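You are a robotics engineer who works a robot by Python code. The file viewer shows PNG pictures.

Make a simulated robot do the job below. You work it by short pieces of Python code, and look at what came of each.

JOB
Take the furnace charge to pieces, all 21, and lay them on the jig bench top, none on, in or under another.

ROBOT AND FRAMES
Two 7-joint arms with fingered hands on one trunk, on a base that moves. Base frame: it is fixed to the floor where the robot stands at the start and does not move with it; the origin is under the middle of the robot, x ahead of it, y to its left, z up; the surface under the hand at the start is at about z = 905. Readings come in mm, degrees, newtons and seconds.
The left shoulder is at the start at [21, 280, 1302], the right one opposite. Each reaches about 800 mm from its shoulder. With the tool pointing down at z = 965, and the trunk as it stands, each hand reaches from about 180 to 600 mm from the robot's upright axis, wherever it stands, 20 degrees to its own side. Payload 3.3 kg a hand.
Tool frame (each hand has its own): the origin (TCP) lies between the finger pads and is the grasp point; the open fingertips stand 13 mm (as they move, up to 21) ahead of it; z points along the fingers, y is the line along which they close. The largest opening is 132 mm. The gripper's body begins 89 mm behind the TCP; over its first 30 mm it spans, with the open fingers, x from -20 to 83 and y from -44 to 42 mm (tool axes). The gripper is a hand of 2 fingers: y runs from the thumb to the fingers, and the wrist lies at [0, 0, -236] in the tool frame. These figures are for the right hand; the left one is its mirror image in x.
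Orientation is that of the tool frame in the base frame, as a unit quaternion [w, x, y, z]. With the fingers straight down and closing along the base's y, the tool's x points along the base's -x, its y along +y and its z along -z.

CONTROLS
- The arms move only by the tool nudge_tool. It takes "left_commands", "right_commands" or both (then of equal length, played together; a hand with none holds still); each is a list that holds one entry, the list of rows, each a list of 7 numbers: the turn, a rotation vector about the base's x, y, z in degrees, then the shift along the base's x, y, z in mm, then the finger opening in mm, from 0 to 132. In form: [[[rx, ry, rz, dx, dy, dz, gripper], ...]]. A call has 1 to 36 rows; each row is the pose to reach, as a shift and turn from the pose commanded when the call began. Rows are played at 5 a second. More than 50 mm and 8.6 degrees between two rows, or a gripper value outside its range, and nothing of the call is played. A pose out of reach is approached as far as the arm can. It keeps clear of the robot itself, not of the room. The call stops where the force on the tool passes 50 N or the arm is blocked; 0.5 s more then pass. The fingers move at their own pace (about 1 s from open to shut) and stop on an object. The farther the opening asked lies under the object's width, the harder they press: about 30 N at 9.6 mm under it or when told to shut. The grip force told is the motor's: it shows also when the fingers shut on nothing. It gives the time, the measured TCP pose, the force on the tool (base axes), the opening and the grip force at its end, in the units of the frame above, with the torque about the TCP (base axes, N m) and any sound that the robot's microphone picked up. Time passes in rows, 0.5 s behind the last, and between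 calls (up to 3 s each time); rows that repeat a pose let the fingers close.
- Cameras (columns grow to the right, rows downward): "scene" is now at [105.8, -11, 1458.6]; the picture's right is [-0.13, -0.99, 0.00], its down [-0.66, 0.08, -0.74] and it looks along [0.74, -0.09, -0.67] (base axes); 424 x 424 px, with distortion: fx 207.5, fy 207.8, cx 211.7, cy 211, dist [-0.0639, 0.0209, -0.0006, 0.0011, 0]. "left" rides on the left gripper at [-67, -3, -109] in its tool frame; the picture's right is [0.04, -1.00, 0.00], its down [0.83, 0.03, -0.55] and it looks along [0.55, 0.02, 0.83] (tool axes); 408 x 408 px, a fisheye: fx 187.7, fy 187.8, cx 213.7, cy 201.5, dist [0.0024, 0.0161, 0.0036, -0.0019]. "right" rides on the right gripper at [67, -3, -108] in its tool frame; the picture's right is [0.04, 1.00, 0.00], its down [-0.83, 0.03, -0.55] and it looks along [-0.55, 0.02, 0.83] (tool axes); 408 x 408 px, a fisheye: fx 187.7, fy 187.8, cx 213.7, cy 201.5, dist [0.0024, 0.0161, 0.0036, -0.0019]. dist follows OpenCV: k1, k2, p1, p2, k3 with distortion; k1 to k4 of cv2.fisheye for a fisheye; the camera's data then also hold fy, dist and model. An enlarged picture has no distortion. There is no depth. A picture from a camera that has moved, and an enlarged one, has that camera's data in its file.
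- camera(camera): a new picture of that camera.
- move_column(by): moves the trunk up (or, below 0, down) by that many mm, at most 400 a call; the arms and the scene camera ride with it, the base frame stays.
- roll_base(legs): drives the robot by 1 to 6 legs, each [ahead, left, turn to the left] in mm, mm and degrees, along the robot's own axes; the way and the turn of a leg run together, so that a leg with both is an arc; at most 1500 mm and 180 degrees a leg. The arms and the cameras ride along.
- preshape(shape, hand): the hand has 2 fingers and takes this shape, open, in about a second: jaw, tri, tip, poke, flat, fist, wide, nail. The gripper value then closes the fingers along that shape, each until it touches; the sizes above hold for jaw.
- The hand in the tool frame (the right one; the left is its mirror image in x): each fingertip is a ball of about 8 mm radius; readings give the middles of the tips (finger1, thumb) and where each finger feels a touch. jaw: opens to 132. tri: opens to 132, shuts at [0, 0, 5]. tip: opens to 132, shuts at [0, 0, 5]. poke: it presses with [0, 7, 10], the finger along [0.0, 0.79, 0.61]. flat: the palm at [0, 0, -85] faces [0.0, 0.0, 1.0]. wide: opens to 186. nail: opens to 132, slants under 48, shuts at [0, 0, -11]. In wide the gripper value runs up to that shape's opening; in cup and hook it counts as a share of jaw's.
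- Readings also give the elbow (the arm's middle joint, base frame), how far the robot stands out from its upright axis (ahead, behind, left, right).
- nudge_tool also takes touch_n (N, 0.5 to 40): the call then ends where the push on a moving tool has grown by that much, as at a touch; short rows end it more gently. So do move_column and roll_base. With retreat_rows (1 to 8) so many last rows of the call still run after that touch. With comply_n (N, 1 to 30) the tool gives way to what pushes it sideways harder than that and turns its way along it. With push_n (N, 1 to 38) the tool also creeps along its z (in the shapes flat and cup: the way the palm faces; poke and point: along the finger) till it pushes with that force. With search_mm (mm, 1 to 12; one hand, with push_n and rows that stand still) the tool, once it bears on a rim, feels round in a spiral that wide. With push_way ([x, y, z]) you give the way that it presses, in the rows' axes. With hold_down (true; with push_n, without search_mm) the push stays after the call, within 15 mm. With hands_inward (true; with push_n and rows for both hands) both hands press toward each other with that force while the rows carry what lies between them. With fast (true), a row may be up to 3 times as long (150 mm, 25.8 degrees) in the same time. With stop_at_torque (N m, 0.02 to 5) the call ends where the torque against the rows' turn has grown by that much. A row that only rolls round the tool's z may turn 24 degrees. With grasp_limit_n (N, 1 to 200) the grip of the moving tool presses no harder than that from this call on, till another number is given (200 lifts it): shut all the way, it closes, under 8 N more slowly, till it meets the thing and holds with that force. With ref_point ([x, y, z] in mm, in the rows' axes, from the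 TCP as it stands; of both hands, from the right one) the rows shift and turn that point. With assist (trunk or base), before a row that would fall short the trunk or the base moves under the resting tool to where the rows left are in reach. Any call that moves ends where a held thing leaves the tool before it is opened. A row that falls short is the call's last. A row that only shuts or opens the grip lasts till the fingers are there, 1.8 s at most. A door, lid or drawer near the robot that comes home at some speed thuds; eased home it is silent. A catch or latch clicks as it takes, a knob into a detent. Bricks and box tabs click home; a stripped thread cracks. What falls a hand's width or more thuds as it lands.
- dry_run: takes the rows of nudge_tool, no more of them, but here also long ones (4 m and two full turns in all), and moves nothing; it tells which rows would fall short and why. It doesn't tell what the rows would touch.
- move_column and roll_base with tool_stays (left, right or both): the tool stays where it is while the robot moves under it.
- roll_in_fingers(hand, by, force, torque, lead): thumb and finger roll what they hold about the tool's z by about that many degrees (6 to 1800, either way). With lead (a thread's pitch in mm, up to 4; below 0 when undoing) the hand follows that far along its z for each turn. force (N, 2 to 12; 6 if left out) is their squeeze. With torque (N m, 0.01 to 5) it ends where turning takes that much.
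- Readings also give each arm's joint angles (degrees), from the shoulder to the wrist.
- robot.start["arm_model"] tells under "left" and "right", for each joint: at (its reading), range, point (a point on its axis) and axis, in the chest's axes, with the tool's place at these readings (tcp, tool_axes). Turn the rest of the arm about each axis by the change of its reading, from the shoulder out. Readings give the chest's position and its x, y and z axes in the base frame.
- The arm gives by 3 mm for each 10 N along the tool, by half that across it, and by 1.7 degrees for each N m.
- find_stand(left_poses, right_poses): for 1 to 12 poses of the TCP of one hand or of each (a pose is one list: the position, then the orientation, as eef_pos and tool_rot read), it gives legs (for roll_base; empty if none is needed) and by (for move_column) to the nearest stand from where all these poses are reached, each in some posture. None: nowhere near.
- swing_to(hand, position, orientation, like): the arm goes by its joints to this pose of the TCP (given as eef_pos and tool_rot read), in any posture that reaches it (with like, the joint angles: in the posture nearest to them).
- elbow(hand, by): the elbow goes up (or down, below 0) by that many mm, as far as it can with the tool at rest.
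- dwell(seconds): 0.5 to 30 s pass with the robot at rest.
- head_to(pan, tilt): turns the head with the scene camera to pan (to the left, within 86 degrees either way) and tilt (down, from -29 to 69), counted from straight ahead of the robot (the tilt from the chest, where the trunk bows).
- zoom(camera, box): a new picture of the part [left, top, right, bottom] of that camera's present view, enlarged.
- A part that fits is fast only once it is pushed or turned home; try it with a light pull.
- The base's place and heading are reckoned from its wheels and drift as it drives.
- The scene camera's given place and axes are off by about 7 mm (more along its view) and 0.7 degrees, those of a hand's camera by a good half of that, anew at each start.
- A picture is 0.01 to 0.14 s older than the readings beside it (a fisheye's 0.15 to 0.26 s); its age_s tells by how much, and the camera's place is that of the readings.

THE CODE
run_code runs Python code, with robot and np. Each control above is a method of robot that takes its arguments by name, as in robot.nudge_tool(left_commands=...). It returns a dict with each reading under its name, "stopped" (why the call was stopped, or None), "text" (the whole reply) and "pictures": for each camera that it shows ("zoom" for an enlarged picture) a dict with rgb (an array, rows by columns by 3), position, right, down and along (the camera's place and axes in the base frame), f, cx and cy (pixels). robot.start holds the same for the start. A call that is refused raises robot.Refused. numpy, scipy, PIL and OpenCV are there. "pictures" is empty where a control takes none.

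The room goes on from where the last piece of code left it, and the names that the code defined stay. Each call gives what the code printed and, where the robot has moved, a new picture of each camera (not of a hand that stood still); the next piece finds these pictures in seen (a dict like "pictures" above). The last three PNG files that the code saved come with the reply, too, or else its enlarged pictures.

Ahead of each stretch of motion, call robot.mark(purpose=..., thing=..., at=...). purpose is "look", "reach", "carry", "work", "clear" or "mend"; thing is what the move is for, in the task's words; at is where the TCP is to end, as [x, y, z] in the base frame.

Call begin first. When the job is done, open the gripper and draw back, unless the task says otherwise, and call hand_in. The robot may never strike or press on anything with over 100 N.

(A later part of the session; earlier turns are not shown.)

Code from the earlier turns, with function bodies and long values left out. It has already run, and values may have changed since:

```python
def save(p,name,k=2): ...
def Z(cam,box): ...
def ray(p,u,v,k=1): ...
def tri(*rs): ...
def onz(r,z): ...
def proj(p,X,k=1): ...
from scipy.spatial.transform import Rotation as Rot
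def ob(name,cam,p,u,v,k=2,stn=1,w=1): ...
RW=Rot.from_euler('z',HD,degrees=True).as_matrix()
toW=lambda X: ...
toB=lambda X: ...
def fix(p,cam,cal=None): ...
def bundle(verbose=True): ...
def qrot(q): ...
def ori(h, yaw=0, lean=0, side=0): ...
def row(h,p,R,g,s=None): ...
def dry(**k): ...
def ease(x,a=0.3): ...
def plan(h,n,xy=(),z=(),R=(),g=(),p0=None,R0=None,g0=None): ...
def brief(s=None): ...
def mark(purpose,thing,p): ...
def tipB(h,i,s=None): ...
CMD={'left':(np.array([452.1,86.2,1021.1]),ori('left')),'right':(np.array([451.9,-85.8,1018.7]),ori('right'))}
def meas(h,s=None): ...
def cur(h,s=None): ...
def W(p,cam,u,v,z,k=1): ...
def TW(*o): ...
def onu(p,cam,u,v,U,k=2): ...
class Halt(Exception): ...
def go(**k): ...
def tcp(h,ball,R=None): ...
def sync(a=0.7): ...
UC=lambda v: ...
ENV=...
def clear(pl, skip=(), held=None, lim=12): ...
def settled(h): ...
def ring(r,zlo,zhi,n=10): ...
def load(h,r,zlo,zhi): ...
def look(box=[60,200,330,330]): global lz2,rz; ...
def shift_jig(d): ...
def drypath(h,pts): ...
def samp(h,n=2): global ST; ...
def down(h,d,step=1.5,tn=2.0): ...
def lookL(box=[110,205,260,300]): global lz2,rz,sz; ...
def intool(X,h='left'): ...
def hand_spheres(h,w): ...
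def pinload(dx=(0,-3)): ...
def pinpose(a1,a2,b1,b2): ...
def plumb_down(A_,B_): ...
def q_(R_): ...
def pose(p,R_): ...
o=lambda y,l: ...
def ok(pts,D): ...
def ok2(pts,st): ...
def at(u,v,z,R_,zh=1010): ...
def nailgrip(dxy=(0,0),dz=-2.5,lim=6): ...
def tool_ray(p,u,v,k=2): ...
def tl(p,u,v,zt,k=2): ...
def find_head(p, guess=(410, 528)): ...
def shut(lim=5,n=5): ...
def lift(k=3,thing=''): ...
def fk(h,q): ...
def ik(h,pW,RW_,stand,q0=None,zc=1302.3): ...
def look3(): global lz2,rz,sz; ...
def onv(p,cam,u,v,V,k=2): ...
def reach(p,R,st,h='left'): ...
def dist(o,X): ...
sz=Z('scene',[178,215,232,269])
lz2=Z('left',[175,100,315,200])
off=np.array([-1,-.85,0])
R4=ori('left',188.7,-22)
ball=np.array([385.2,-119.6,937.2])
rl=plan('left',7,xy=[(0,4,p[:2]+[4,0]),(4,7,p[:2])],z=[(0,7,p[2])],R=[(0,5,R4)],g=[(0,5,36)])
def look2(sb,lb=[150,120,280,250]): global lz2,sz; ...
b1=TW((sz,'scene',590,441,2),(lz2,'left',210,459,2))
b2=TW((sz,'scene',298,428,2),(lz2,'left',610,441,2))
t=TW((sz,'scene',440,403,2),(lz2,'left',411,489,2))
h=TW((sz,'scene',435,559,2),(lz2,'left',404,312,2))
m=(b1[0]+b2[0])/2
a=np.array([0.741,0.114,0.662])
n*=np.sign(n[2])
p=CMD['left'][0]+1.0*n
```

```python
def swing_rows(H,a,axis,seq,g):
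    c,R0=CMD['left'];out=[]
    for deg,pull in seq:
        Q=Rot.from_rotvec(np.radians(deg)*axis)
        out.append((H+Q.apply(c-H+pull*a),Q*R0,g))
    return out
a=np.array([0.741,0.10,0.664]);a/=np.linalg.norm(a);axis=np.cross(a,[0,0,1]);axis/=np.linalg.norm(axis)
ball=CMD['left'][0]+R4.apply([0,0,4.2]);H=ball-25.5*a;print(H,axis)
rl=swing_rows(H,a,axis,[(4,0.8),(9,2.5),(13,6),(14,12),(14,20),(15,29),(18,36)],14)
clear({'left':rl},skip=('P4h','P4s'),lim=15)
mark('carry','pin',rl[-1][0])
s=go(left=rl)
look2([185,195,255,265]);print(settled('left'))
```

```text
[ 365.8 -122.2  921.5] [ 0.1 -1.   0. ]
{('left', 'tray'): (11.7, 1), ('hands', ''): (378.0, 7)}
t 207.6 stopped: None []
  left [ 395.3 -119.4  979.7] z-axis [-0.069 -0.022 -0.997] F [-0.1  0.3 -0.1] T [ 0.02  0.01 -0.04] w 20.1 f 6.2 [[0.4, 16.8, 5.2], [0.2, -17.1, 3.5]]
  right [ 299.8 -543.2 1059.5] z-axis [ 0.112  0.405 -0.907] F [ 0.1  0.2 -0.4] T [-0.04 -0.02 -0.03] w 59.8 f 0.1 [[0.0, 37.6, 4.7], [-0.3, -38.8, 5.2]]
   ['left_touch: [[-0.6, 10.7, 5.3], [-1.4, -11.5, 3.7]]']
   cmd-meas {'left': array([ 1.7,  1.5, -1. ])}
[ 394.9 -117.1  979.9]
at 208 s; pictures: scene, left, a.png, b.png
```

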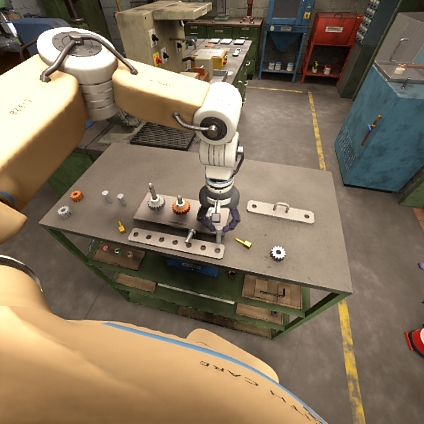

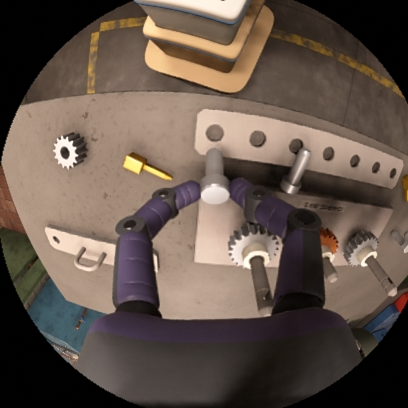

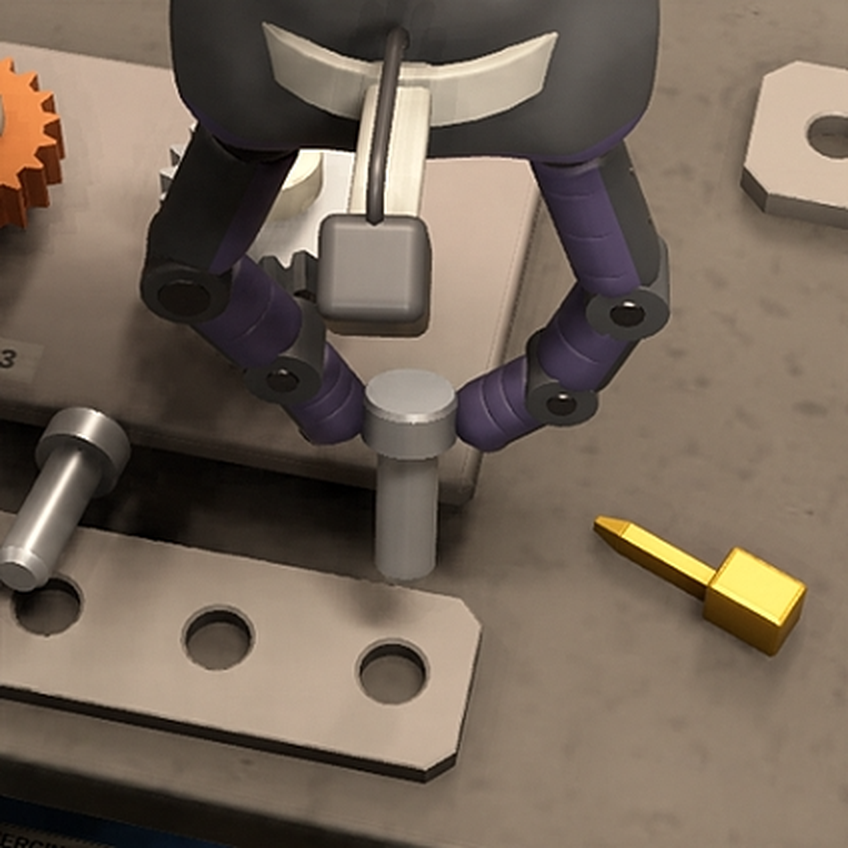

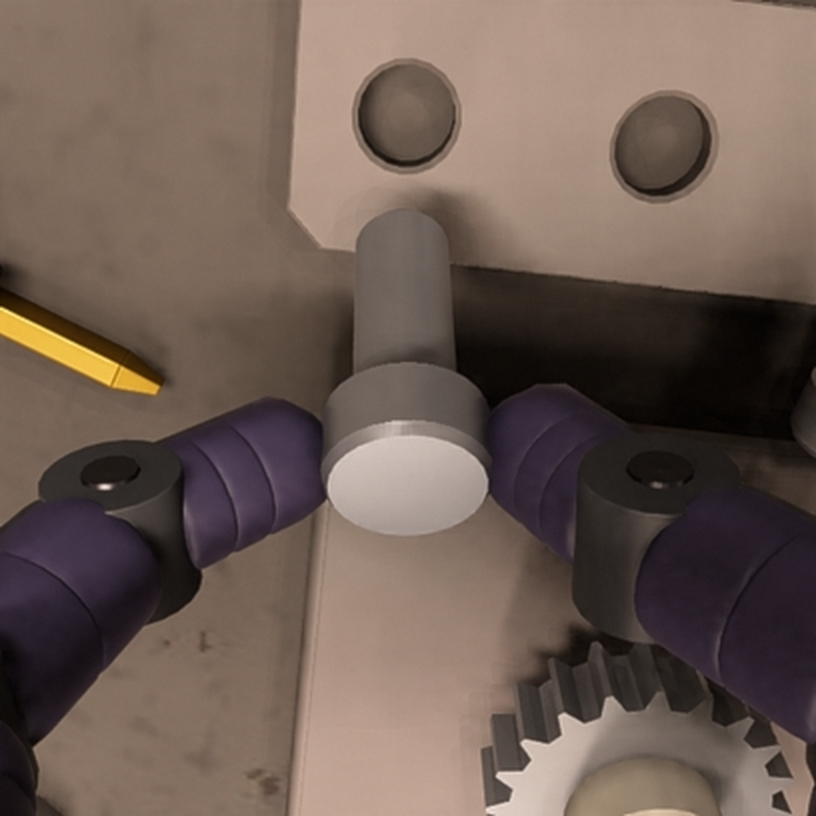

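```python
for k in ('P4h','P4s','P3h','P3s'): ENV.pop(k,None)
ENV['tray']=('b',np.array([363.5,7.5,909]),[23.5,147,3.5])
Rc=Rot.from_rotvec(np.radians(24.5)*axis)*CMD['left'][1]
for yw in (0,-25,-45):
    R5=Rot.from_euler('z',yw,degrees=True)*Rc
    p=tcp('left',[470,-275,954],R5)
    print(yw,reach(p,R5,(-22,-190,-15)),drypath('left',[(p,R5)]))
R5=Rot.from_euler('z',-30,degrees=True)*Rc;p=tcp('left',[470,-275,954],R5)
rl=plan('left',10,xy=[(0,9,p[:2])],z=[(0,3,988),(5,10,p[2])],R=[(0,8,R5)])
clear({'left':rl},lim=25)
mark('carry','pin',p)
s=go(left=rl)
look2([245,190,305,250]);print(settled('left'))
```

```text
0 7 every row is in reach
-25 16 every row is in reach
-45 22 every row is in reach
{('hands', ''): (248.1, 9)}
t 209.9 stopped: None []
  left [ 470.  -275.1  959.9] z-axis [ 0.321 -0.137 -0.937] F [ 0.2  0.2 -1. ] T [ 0.02  0.02 -0.01] w 20.1 f 5.8 [[0.4, 16.8, 5.2], [0.2, -17.1, 3.5]]
  right [ 300.1 -543.2 1059.4] z-axis [ 0.112  0.405 -0.907] F [-0.3 -0.4  0. ] T [-0.01 -0.02  0.01] w 59.8 f 0.1 [[0.0, 37.6, 4.7], [-0.3, -38.8, 5.2]]
   ['left_touch: [[0.3, 11.6, 5.9], [-1.4, -10.9, 4.1]]']
   cmd-meas {'left': array([-1.5,  0.8, -1.5])}
[ 468.8 -273.4  959.6]
at 210 s; pictures: scene, left, a.png, b.png
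```

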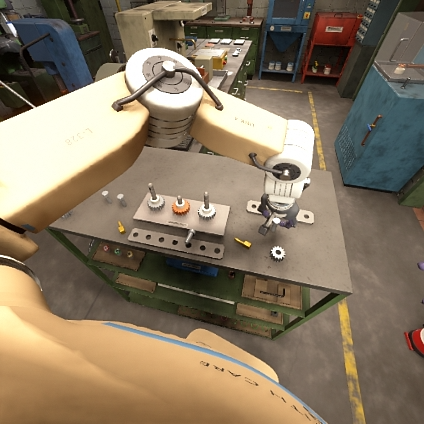

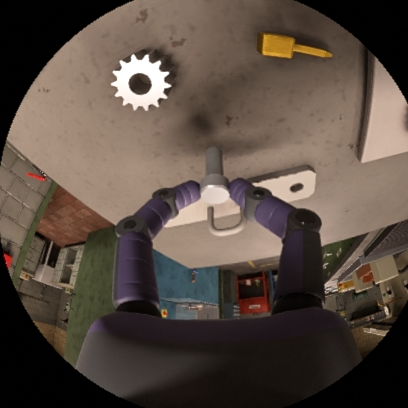

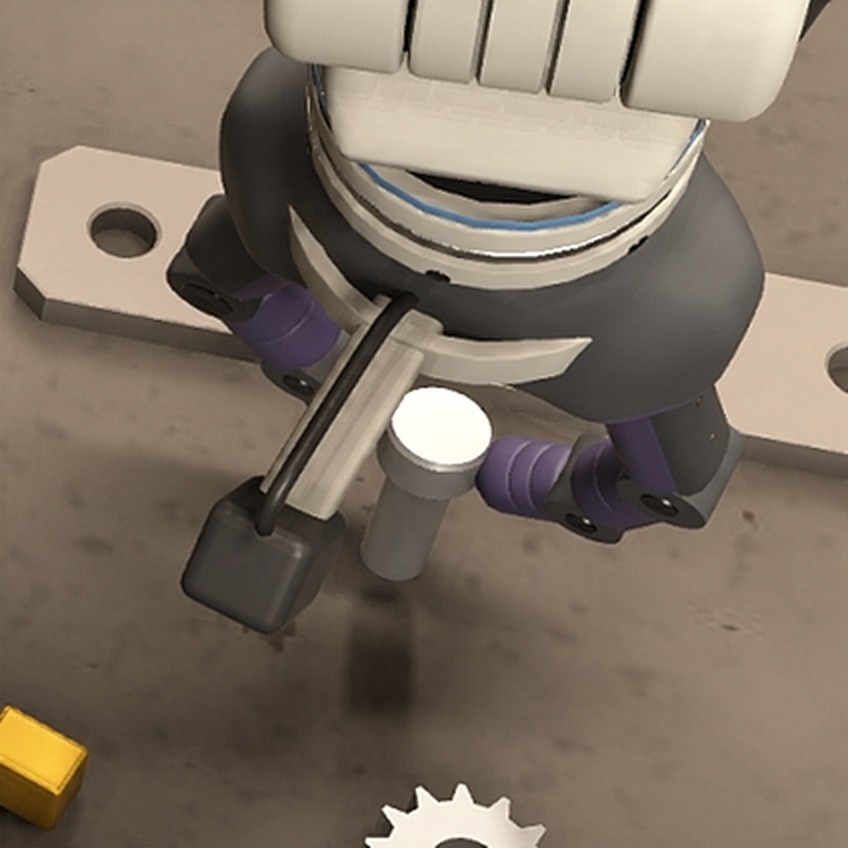

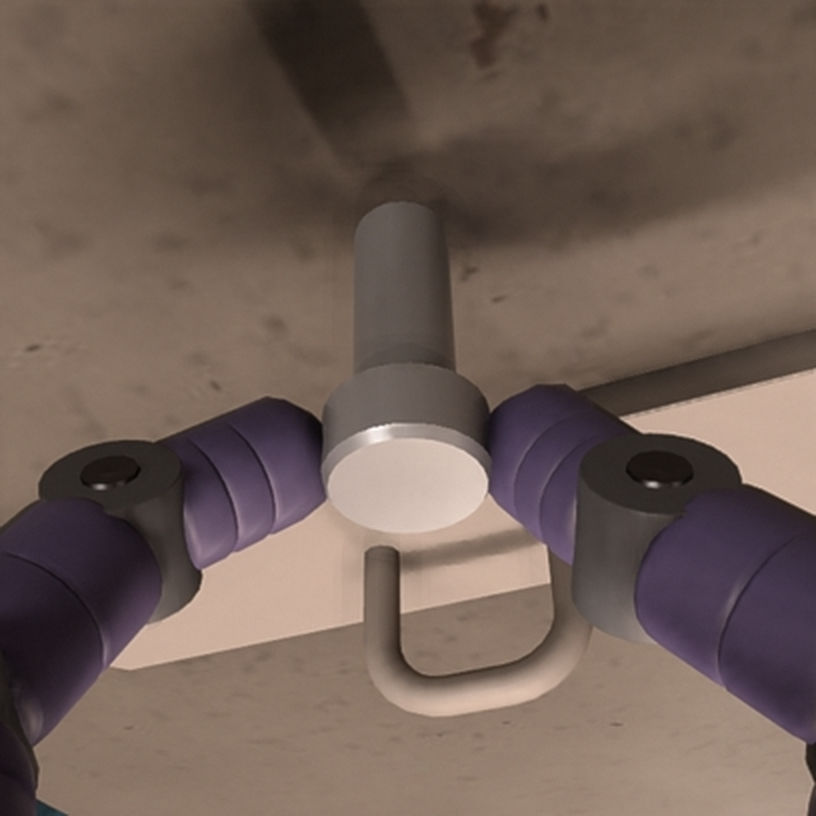

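```python
A_,B_=pinpose((440,425),(408,485),(393,554),(402,237))
# tilt from the top face's ellipse
for p_,cam,q,hw,hh in [(lz2,'left',(408,485),80.5,47)]:
    o,d=ray(fix(p_,cam),*q,2);d=d@RW;print(np.degrees(np.arccos(-d[2]/np.linalg.norm(d))),np.degrees(np.arccos(hh/hw)))
```

```text
top [ 475.4 -275.6  954.4] [0.1 0.1] end [ 476.4 -276.2  904.1] [0.6 0.6] len 50.40361134758235 tilt u,v -1.1865566208264167 0.6459084118412906 TCP [ 468.8 -273.4  959.6]
52.16065198270578 54.27814498215683
at 210 s; pictures: none, as the robot has not moved
```

```python
c=CMD['left'][0].copy()
rows=[(c-[0,0,d],R5,14) for d in (3,5,6.2,7.2,8.2,9.2,10.2,11.2)]
mark('carry','pin',c-[0,0,8])
s=go(left=rows,touch_n=1.5)
look2([245,190,305,250]);print(settled('left'))
```

```text
t 211.4 stopped: stopped in row 5 (left hand): the force on the tool changed by as much as was asked; the commanded pose now lies on the row's line, as far along as the tool got []
  left [ 467.9 -273.7  952.7] z-axis [ 0.321 -0.137 -0.937] F [0.4 0.1 0.2] T [-0.02 -0.03  0.  ] w 20.1 f 6.0 [[0.4, 16.8, 5.2], [0.2, -17.1, 3.5]]
  right [ 300.1 -543.4 1059.3] z-axis [ 0.112  0.405 -0.907] F [-0.4  0.5 -0.2] T [-0.02  0.   -0.01] w 59.8 f 0.1 [[0.0, 37.6, 4.7], [-0.3, -38.8, 5.2]]
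   ['left_touch: [[-0.1, 10.9, 5.5], [-1.4, -11.3, 3.7]]']
   cmd-meas {'left': array([0., 0., 0.])}
[ 468.3 -272.5  952.8]
at 211 s; pictures: scene, left, a.png, b.png
```

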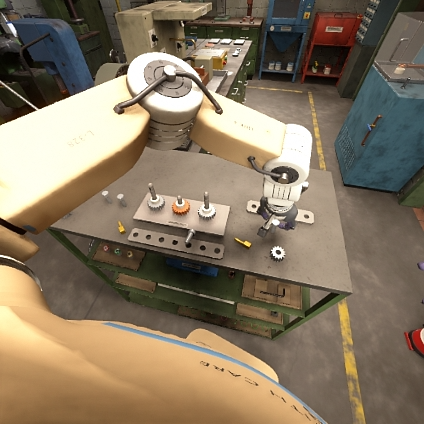

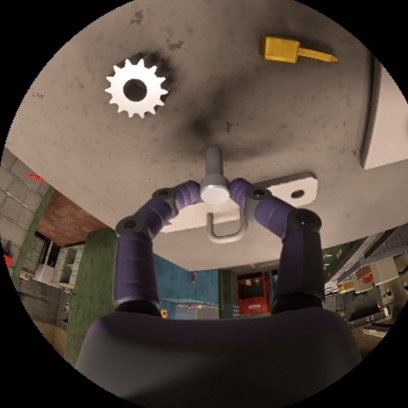

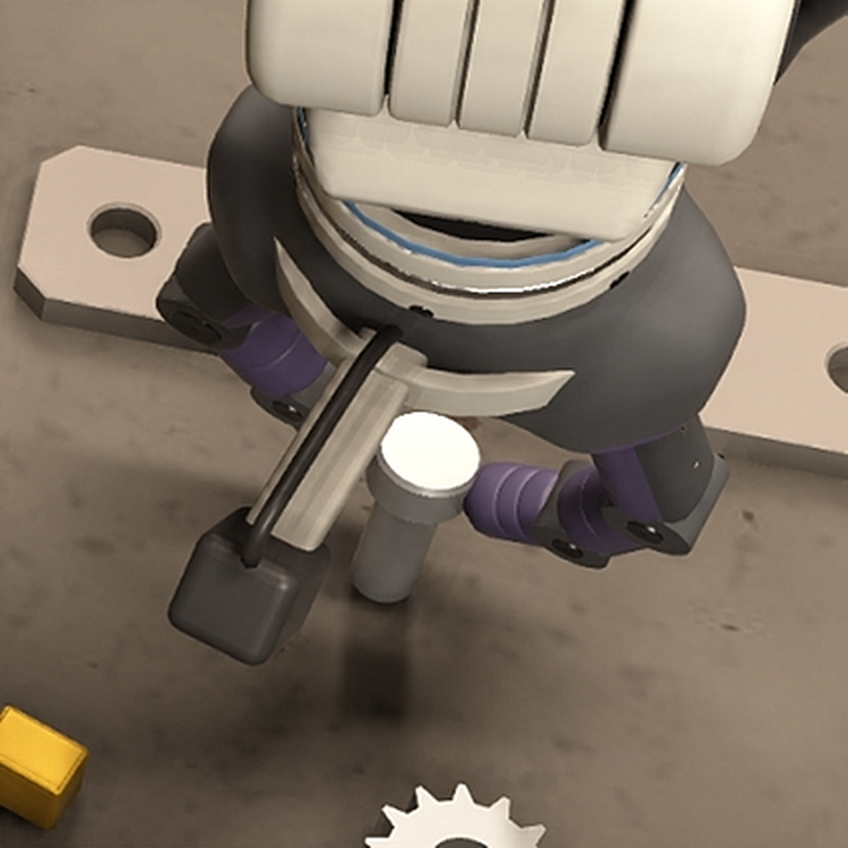

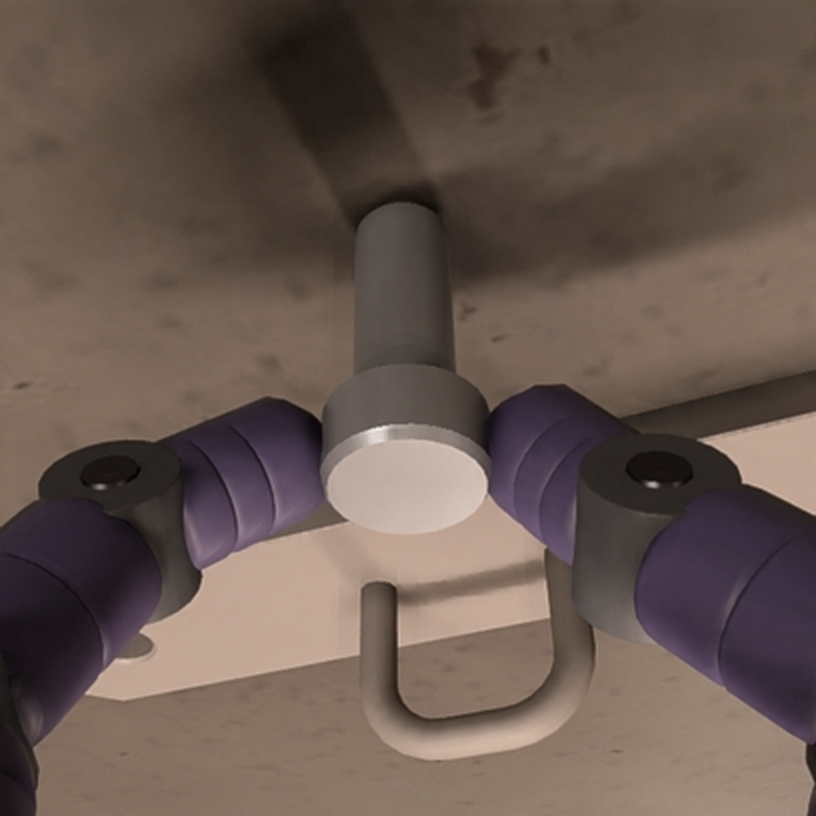

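```python
s2=Z('scene',[174,220,208,254]);save(s2,'a.png',2)
s3=Z('scene',[120,170,240,270]);save(s3,'b.png',2)
```

```text
at 211 s; pictures: a.png, b.png
```

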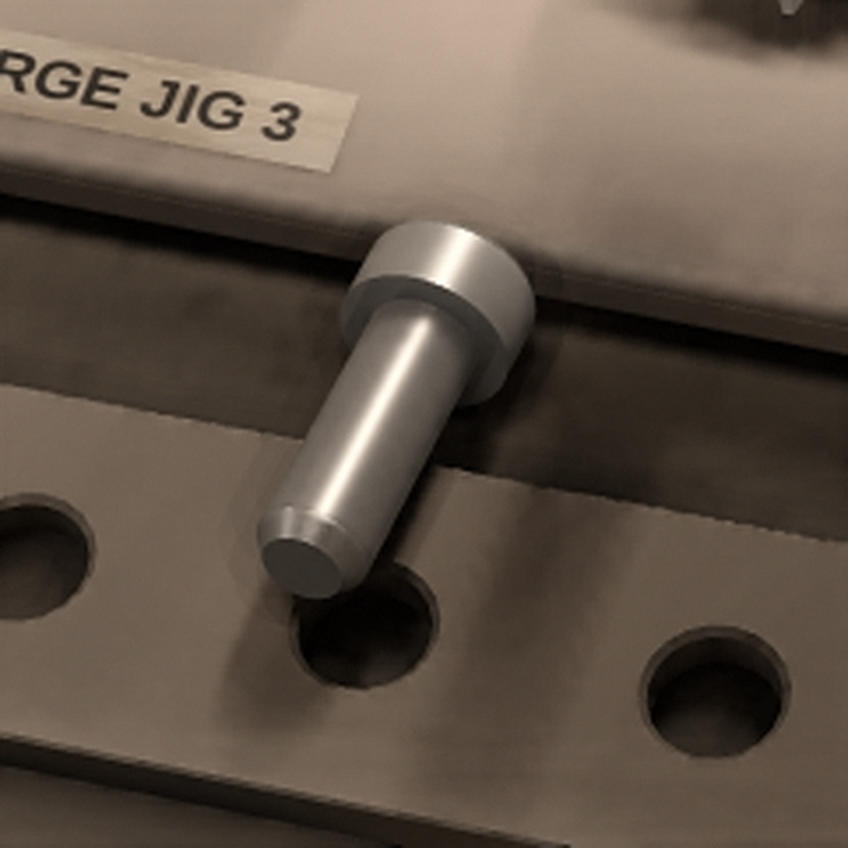

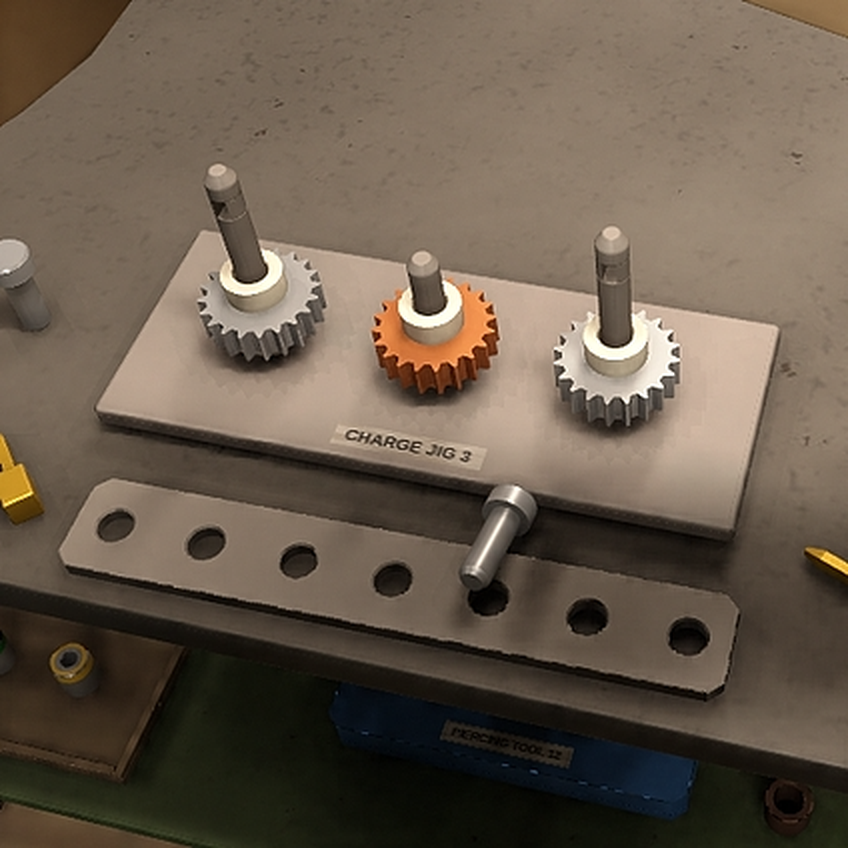

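```python
hb=W(s2,'scene',428,341,917.5,2);tp=W(s2,'scene',301,568,922.5,2);print(hb,tp,np.linalg.norm(hb-tp))
print('tray far edge',W(s2,'scene',0,384,912.3,2),W(s2,'scene',840,541,912.3,2),'base edge',W(s2,'scene',100,215,907,2),W(s2,'scene',800,345,907,2))
print('holes',W(s2,'scene',365,625,912.3,2),W(s2,'scene',714,691,912.3,2))
print('tray corners',[W(s3,'scene',*q,912.3,2) for q in [(107,479),(66,565),(727,594),(708,688)]])
print('posts',W(s3,'scene',218,171,1027,2),W(s3,'scene',422,257,992,2),W(s3,'scene',612,233,1027,2))
```

```text
[401.1 -34.4 917.5] [364.8 -30.2 922.5] 36.835530406960125
tray far edge [387.3  16.6 912.3] [387.3 -88.9 912.3] base edge [416.9  14.6 907. ] [416.4 -76.6 907. ]
holes [364.5 -36.9 912.3] [364.7 -79.3 912.3]
tray corners [array([387. , 149.3, 912.3]), array([341.9, 146.2, 912.3]), array([ 387.3, -133.9,  912.3]), array([ 343.6, -134.6,  912.3])]
posts [ 476.1  103.1 1027. ] [476.6  18.3 992. ] [ 474.1  -68.1 1027. ]
at 211 s; pictures: none, as the robot has not moved
```

```python
c=CMD['left'][0].copy()
mark('clear','pin',c+[0,0,30])
go(left=[(c-[0,0,.4],R5,g) for g in (19,22,25,30,38)]+[(c+[0,0,4],R5,40),(c+[0,0,16],R5,40)])
ENV['P4']=('c',470,-274.5,11.2,905,953)
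a3=(hb-tp)/np.linalg.norm(hb-tp);ENV['P3h']=('y',hb,hb+10.5*a3,11.2);ENV['P3s']=('y',tp,hb,7);ENV['tray']=('b',np.array([364.5,7.5,909]),[23,147,3.4])
POS={'L':(476.1,103.1),'M':(475.3,17.7),'R':(474.1,-68)}
for k,(u,v) in POS.items():
    ENV['post'+k]=('c',u,v,7.5,917,993.7 if k=='M' else 1027);ENV['G'+k]=('c',u,v,29,934,951);ENV['S'+k]=('c',u,v,15,951,966);ENV['s'+k]=('c',u,v,15,917,934)
R3=ori('left',173.4,0);p=tcp('left',[405,-35,930],R3)
rl=plan('left',12,xy=[(0.5,9,p[:2])],z=[(0,3,992),(6,12,p[2])],R=[(1,8,R3)],g=[(3,8,36)])
clear({'left':rl},lim=20)
mark('reach','pin',p)
go(left=rl)
look2([170,205,224,259]);print(settled('left'))
```

```text
t 213.9 stopped: None []
  left [ 464.8 -274.5  968.2] z-axis [ 0.321 -0.139 -0.937] F [ 0.1  0.4 -0.3] T [-0.02  0.04 -0.02] w 41.2 f 0.0 [[-0.3, 28.0, 4.7], [0.2, -27.6, 5.0]]
  right [ 300.  -543.4 1059.4] z-axis [ 0.112  0.405 -0.907] F [ 0.2 -0.  -0.7] T [ 0.    0.02 -0.01] w 59.8 f 0.0 [[0.0, 37.6, 4.7], [-0.3, -38.8, 5.2]]
   cmd-meas {'left': array([3.1, 0.8, 0.5])}
{('left', 'bench'): (15.9, 12), ('left', 'base'): (6.4, 12), ('left', 'tray'): (14.1, 12), ('left', 'P4'): (12.6, 1), ('left', 'P3h'): (9.1, 12), ('left', 'P3s'): (13.4, 12), ('hands', ''): (240.0, 1)}
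t 216.6 stopped: None []
  left [404.9 -34.7 935.5] z-axis [-0.002  0.002 -1.   ] F [ 0.9 -0.2  1.6] T [0.03 0.02 0.  ] w 34.9 f 0.0 [[-0.5, 26.1, 6.1], [0.5, -27.9, 5.3]]
  right [ 299.3 -544.4 1060.5] z-axis [ 0.11   0.407 -0.907] F [-0.1  0.4 -0.2] T [0.   0.02 0.02] w 59.8 f 0.0 [[0.0, 37.6, 4.7], [-0.3, -38.8, 5.2]]
   ['left_touch: [-, [5.3, -30.2, 13.4]]']
   cmd-meas {'left': array([ 0.1, -0.3, -0.8])}
[405.  -33.  936.6]
at 217 s; pictures: scene, left, a.png, b.png
```

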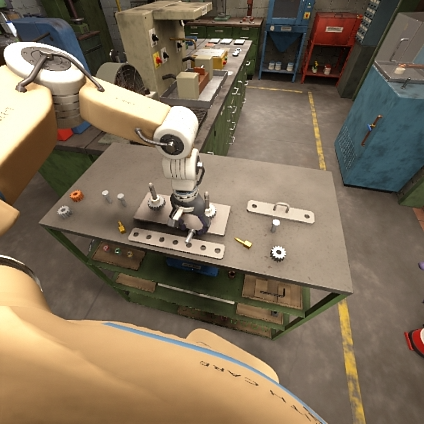

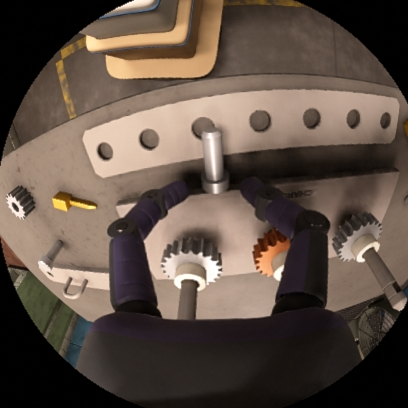

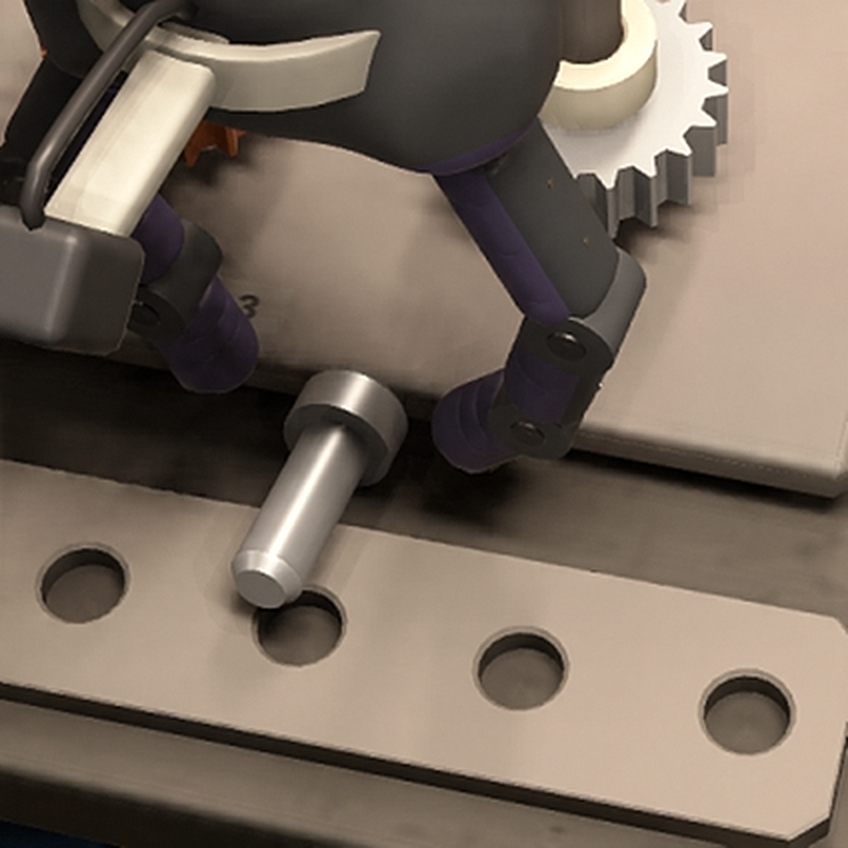

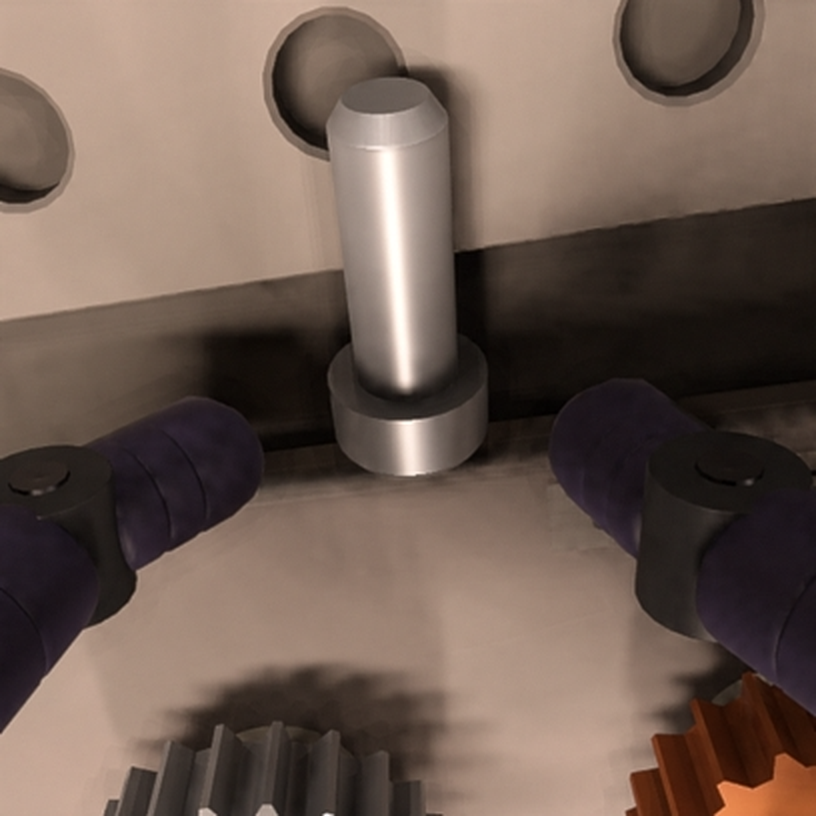

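```python
for zt in (14,16,18,20):
    l=tl(lz2,329,380,zt)-off;r=tl(lz2,487,373,zt)-off
    print(zt,'ring',l,r,np.linalg.norm(l-r),'tip',tl(lz2,385,96,zt-5)-off)
for zt in (13,16,19):
    print('base edge top',zt,tl(lz2,300,478,zt)-off,tl(lz2,780,412,zt)-off,'low',tl(lz2,300,447,zt+9)-off,tl(lz2,780,385,zt+9)-off)
for zt in (19,21,23,25):
    print('hole pitch',zt,np.linalg.norm(tl(lz2,336,83,zt)-tl(lz2,688,26,zt)),'edge',tl(lz2,100,307,zt)-off,tl(lz2,700,215,zt)-off)
print(TW((sz,'scene',338,437,2),(lz2,'left',408,376,2)),TW((sz,'scene',260,587,2),(lz2,'left',385,96,2)),TW((sz,'scene',520,668,2),(lz2,'left',-2,140,2)))
```

```text
14 ring [-6.6 10.2 14. ] [ -6.8 -10.4  14. ] 20.560552649380732 tip [-42.4   1.1   9. ]
16 ring [-5.6 10.3 16. ] [ -5.8 -10.5  16. ] 20.88982461880041 tip [-42.    1.2  11. ]
18 ring [-4.7 10.5 18. ] [ -4.9 -10.7  18. ] 21.219096588220093 tip [-41.6   1.2  13. ]
20 ring [-3.7 10.7 20. ] [ -3.9 -10.8  20. ] 21.548368557639776 tip [-41.2   1.2  15. ]
base edge top 13 [ 7.5 15.2 13. ] [ -0.1 -48.9  13. ] low [ 7.7 15.9 22. ] [  0.5 -51.7  22. ]
base edge top 16 [ 9.3 15.6 16. ] [  1.5 -50.   16. ] low [ 9.4 16.3 25. ] [  2.  -52.8  25. ]
base edge top 19 [11.1 16.  19. ] [  3.1 -51.2  19. ] low [11.1 16.7 28. ] [  3.6 -53.9  28. ]
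hole pitch 19 40.2689703182131 edge [-15.8  39.6  19. ] [-24.8 -37.   19. ]
hole pitch 21 40.88904181966678 edge [-15.   40.2  21. ] [-24.2 -37.5  21. ]
hole pitch 23 41.50911332112047 edge [-14.2  40.9  23. ] [-23.5 -38.   23. ]
hole pitch 25 42.12918482257415 edge [-13.4  41.5  25. ] [-22.9 -38.6  25. ]
(array([403.1, -32.3, 914.2]), array([1.7, 1.7])) (array([363.8, -29.5, 923.3]), array([1.4, 1.4])) (array([364. , -78.5, 910.8]), array([1.2, 1.2]))
at 217 s; pictures: none, as the robot has not moved
```

```python
def proj(p,cam,X):
    q=fix(p,cam);d=toB(X)-q['position'];c=np.array([d@q['right'],d@q['down'],d@q['along']])
    if p.get('dist') is not None and cam!='scene' and len(p['dist'])==4:
        r=np.hypot(c[0],c[1]);th=np.arctan2(r,c[2]);k=p['dist'];td=th*(1+k[0]*th**2+k[1]*th**4+k[2]*th**6+k[3]*th**8)
        return np.array([p['cx']+p['f']*td*c[0]/r,p['cy']+p['f']*td*c[1]/r])
    x,y=c[:2]/c[2]
    if p.get('dist') is not None:
        k1,k2,p1,p2,k3=p['dist'];r2=x*x+y*y;f=1+k1*r2+k2*r2*r2
        x,y=x*f+2*p1*x*y+p2*(r2+2*x*x),y*f+p1*(r2+2*y*y)+2*p2*x*y
    return np.array([p['cx']+p['f']*x,p['cy']+p['f']*y])
def zat(cam,X,half):
    p_=robot.camera(camera=cam)['pictures'][cam];q=proj(p_,cam,X)
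    return Z(cam,[int(q[0]-half),int(q[1]-half),int(q[0]+half),int(q[1]+half)])
rz=zat('right',[420,-35,930],22);save(rz,'a.png',2)
s=robot.dwell(seconds=0.5);print({k:s[k] for k in s if k.startswith('left_')})
```

```text
{'left_eef_pos': [538.1, 61.7, 935.5], 'left_tool_rot': [-0.002, 0.979, -0.202, -0.001], 'left_wrist_force': [0.3, 0.4, 1.4], 'left_mean force': [-0.12, 0.71, 1.94], 'left_ft_torque': [0.03, -0.04, 0.04], 'left_grip_width': 34.9, 'left_finger_force': 0.0, 'left_shape': 'jaw', 'left_fingertips': [[-0.5, 26.1, 6.1], [0.5, -27.9, 5.3]], 'left_touch': [None, [5.2, -29.8, 13.9]], 'left_joint angles': [98.4, 33.3, -118.6, 104.5, -65.0, 0.5, 78.0], 'left_elbow': [542.5, 246.2, 1327.5]}
at 217 s; pictures: scene, a.png
```

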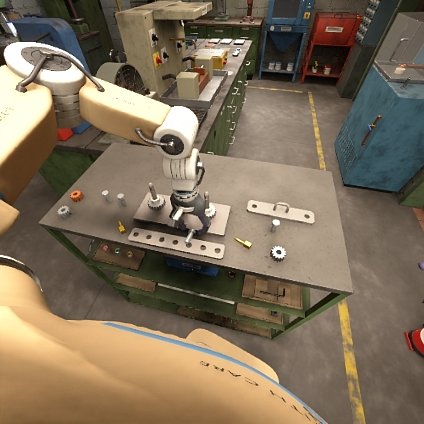

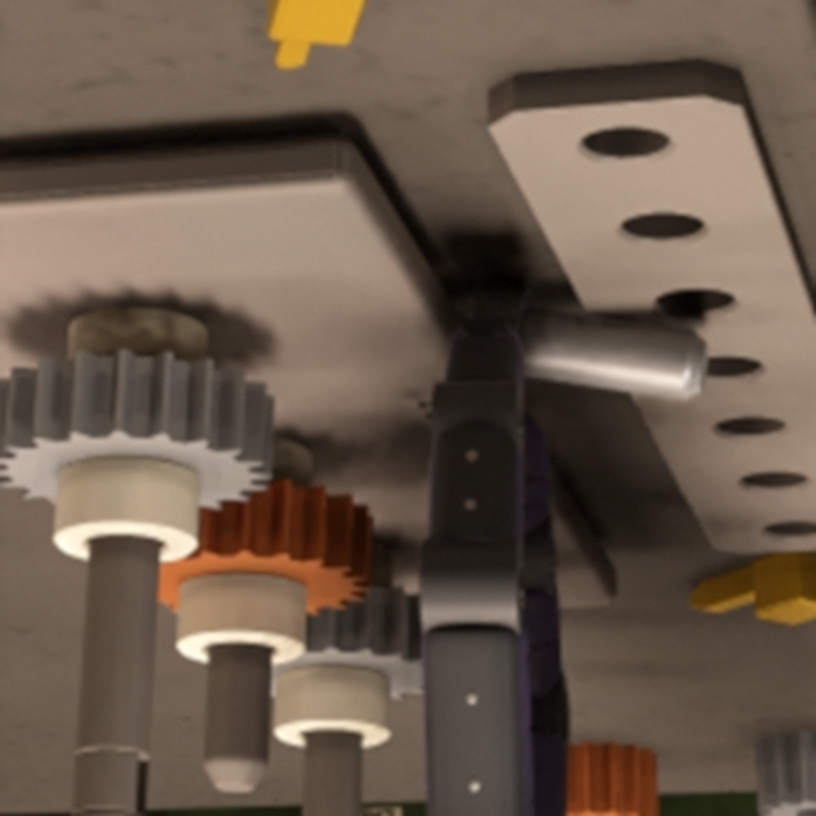

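```python
for nm,q,V in [('tip',(487,291),-63),('tray bot',(610,66),-139.5),('tray top',(612,98),-139.5),('base bot',(300,122),-131),('base top',(300,178),-130),
  ('ls bot',(138,307),-82),('gear bot',(125,350),-96),('gear top',(125,437),-96),('us bot',(127,458),-82),('us top',(125,520),-82),
  ('M gear bot',(250,484),-11),('M gear top',(250,556),-11),('M us bot',(242,574),3.5),('M us top',(241,631),3.5),('postM',(236,777),17.7),('pin tip',(699,365),-30.2)]:
    print(nm,onv(rz,'right',*q,V))
print(np.linalg.norm(onv(rz,'right',55,540,-68)-onv(rz,'right',197,540,-68)),np.linalg.norm(onv(rz,'right',67,335,-68)-onv(rz,'right',207,335,-68)))
```

```text
tip [400.9 -63.  917.5]
tray bot [ 362.5 -139.5  905.2]
tray top [ 362.3 -139.5  911.4]
base bot [ 421.8 -131.   907.3]
base top [ 421.8 -130.   917.8]
ls bot [467.5 -82.  922.5]
gear bot [465. -96. 936.]
gear top [464. -96. 953.]
us bot [468.  -82.  952.6]
us top [467.8 -82.  964.6]
M gear bot [463.7 -11.  937.7]
M gear top [463.2 -11.  953.1]
M us bot [469.1   3.5 952.9]
M us top [468.8   3.5 964.9]
postM [473.   17.7 991.9]
pin tip [363.4 -30.2 924.6]
29.083992104833868 29.739674926487364
at 217 s; pictures: none, as the robot has not moved
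```

```python
R3=ori('left',179,0);c=CMD['left'][0].copy()
p=c+[-2.3,0,-9.3]
rows=[(c+[-2.3,0,0.5],R3,33)]+[(np.r_[p[:2],c[2]-d],R3,32) for d in (2,5.5,8.3,9.3,9.3)]
mark('reach','pin',p)
s=go(left=rows)
rz=zat('right',[410,-35,925],17);save(rz,'c.png',2)
look2([170,205,224,259]);print(settled('left'))
```

```text
t 218.5 stopped: None []
  left [402.  -36.2 924.4] z-axis [ 0.003 -0.004 -1.   ] F [ 0.3 -0.6  0.2] T [ 0.    0.   -0.03] w 31.1 f 0.0 [[0.1, 24.0, 5.9], [-0.4, -24.2, 5.5]]
  right [ 299.6 -544.6 1060.3] z-axis [ 0.111  0.404 -0.908] F [-0.6 -0.2  0.7] T [-0.03  0.    0.01] w 59.8 f 0.0 [[0.0, 37.6, 4.7], [-0.3, -38.8, 5.2]]
   cmd-meas {'left': array([0.7, 1.2, 1. ])}
[402.8 -35.1 926.3]
at 219 s; pictures: scene, left, c.png, a.png, b.png
```

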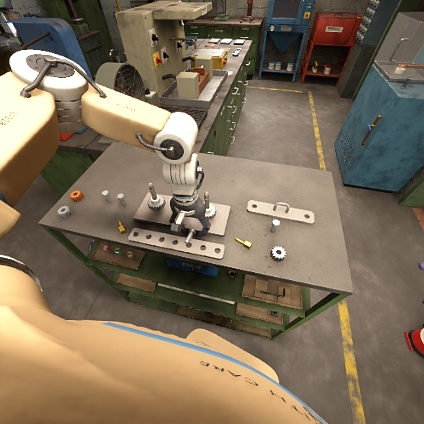

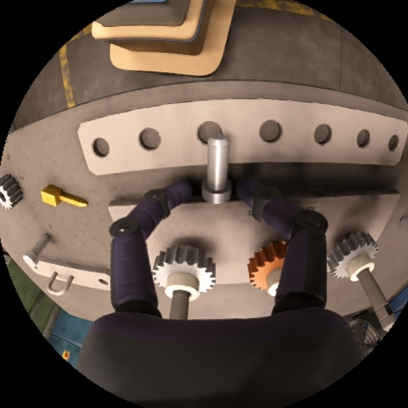

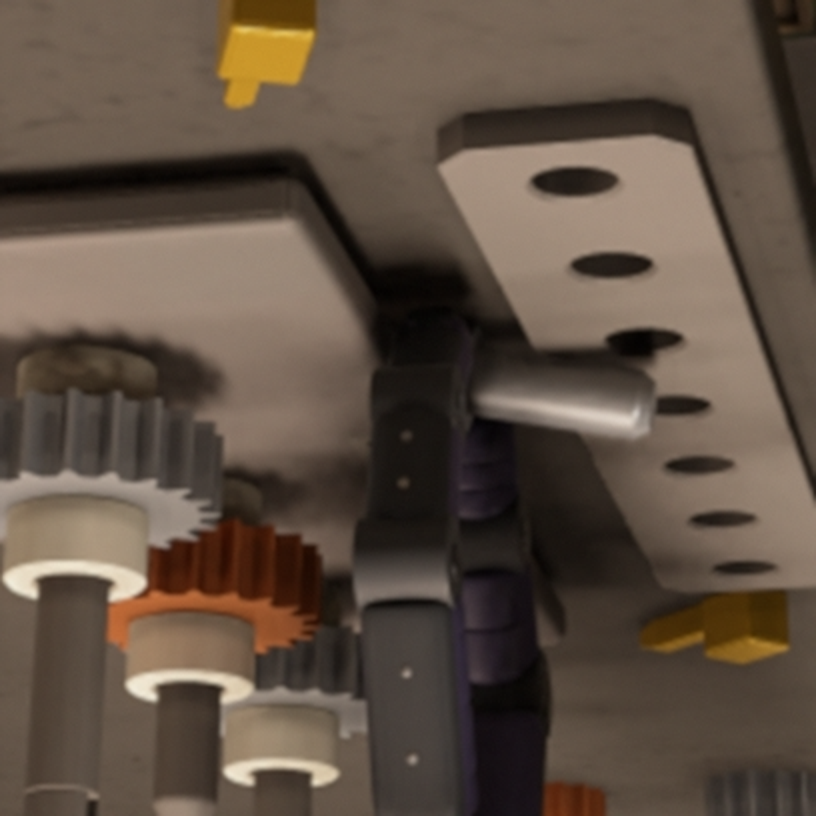

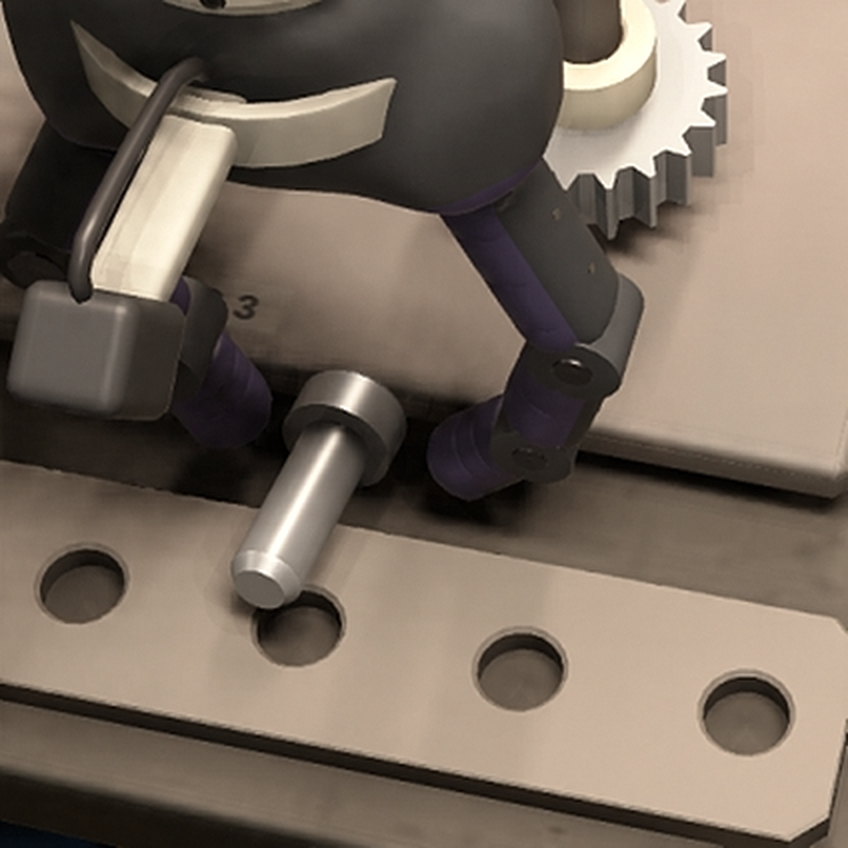

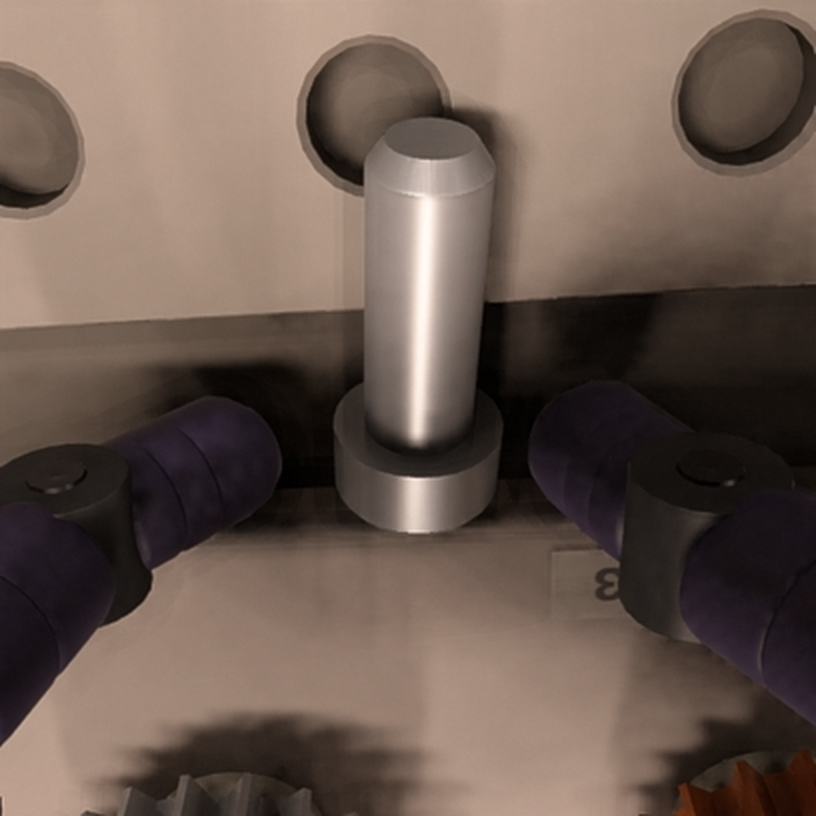

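```python
print(onv(rz,'right',437,311,-60))
p=CMD['left'][0]+[0.6,1.4,-1.0]
mark('reach','pin',p)
s=go(left=[(p,R3,28),(p,R3,24),(p,R3,14),(p,R3,14),(p,R3,14)],grasp_limit_n=6)
look2([170,205,224,259]);print(settled('left'))
```

```text
[401.6 -60.  912.1]
t 220.1 stopped: None []
  left [404.8 -33.5 923.6] z-axis [ 0.003 -0.004 -1.   ] F [0.3 0.7 0.7] T [ 0.01 -0.02  0.  ] w 18.4 f 6.0 [[0.5, 15.2, 4.9], [0.3, -18.7, 4.6]]
  right [ 299.6 -544.6 1060.3] z-axis [ 0.111  0.404 -0.908] F [-0.5  0.2 -0.4] T [ 0.01 -0.04 -0.01] w 59.8 f 0.1 [[0.0, 37.6, 4.7], [-0.3, -38.8, 5.2]]
   ['left_mean force: [0.2, 0.14, 0.35]', 'left_touch: [[-0.4, 10.4, 4.3], [0.1, -11.2, 4.9]]', 'right_mean force: [0.11, -0.01, 0.06]']
   cmd-meas {'left': array([-1.5, -0.1,  0.8])}
[403.4 -32.2 924.7]
at 220 s; pictures: scene, left, a.png, b.png
```

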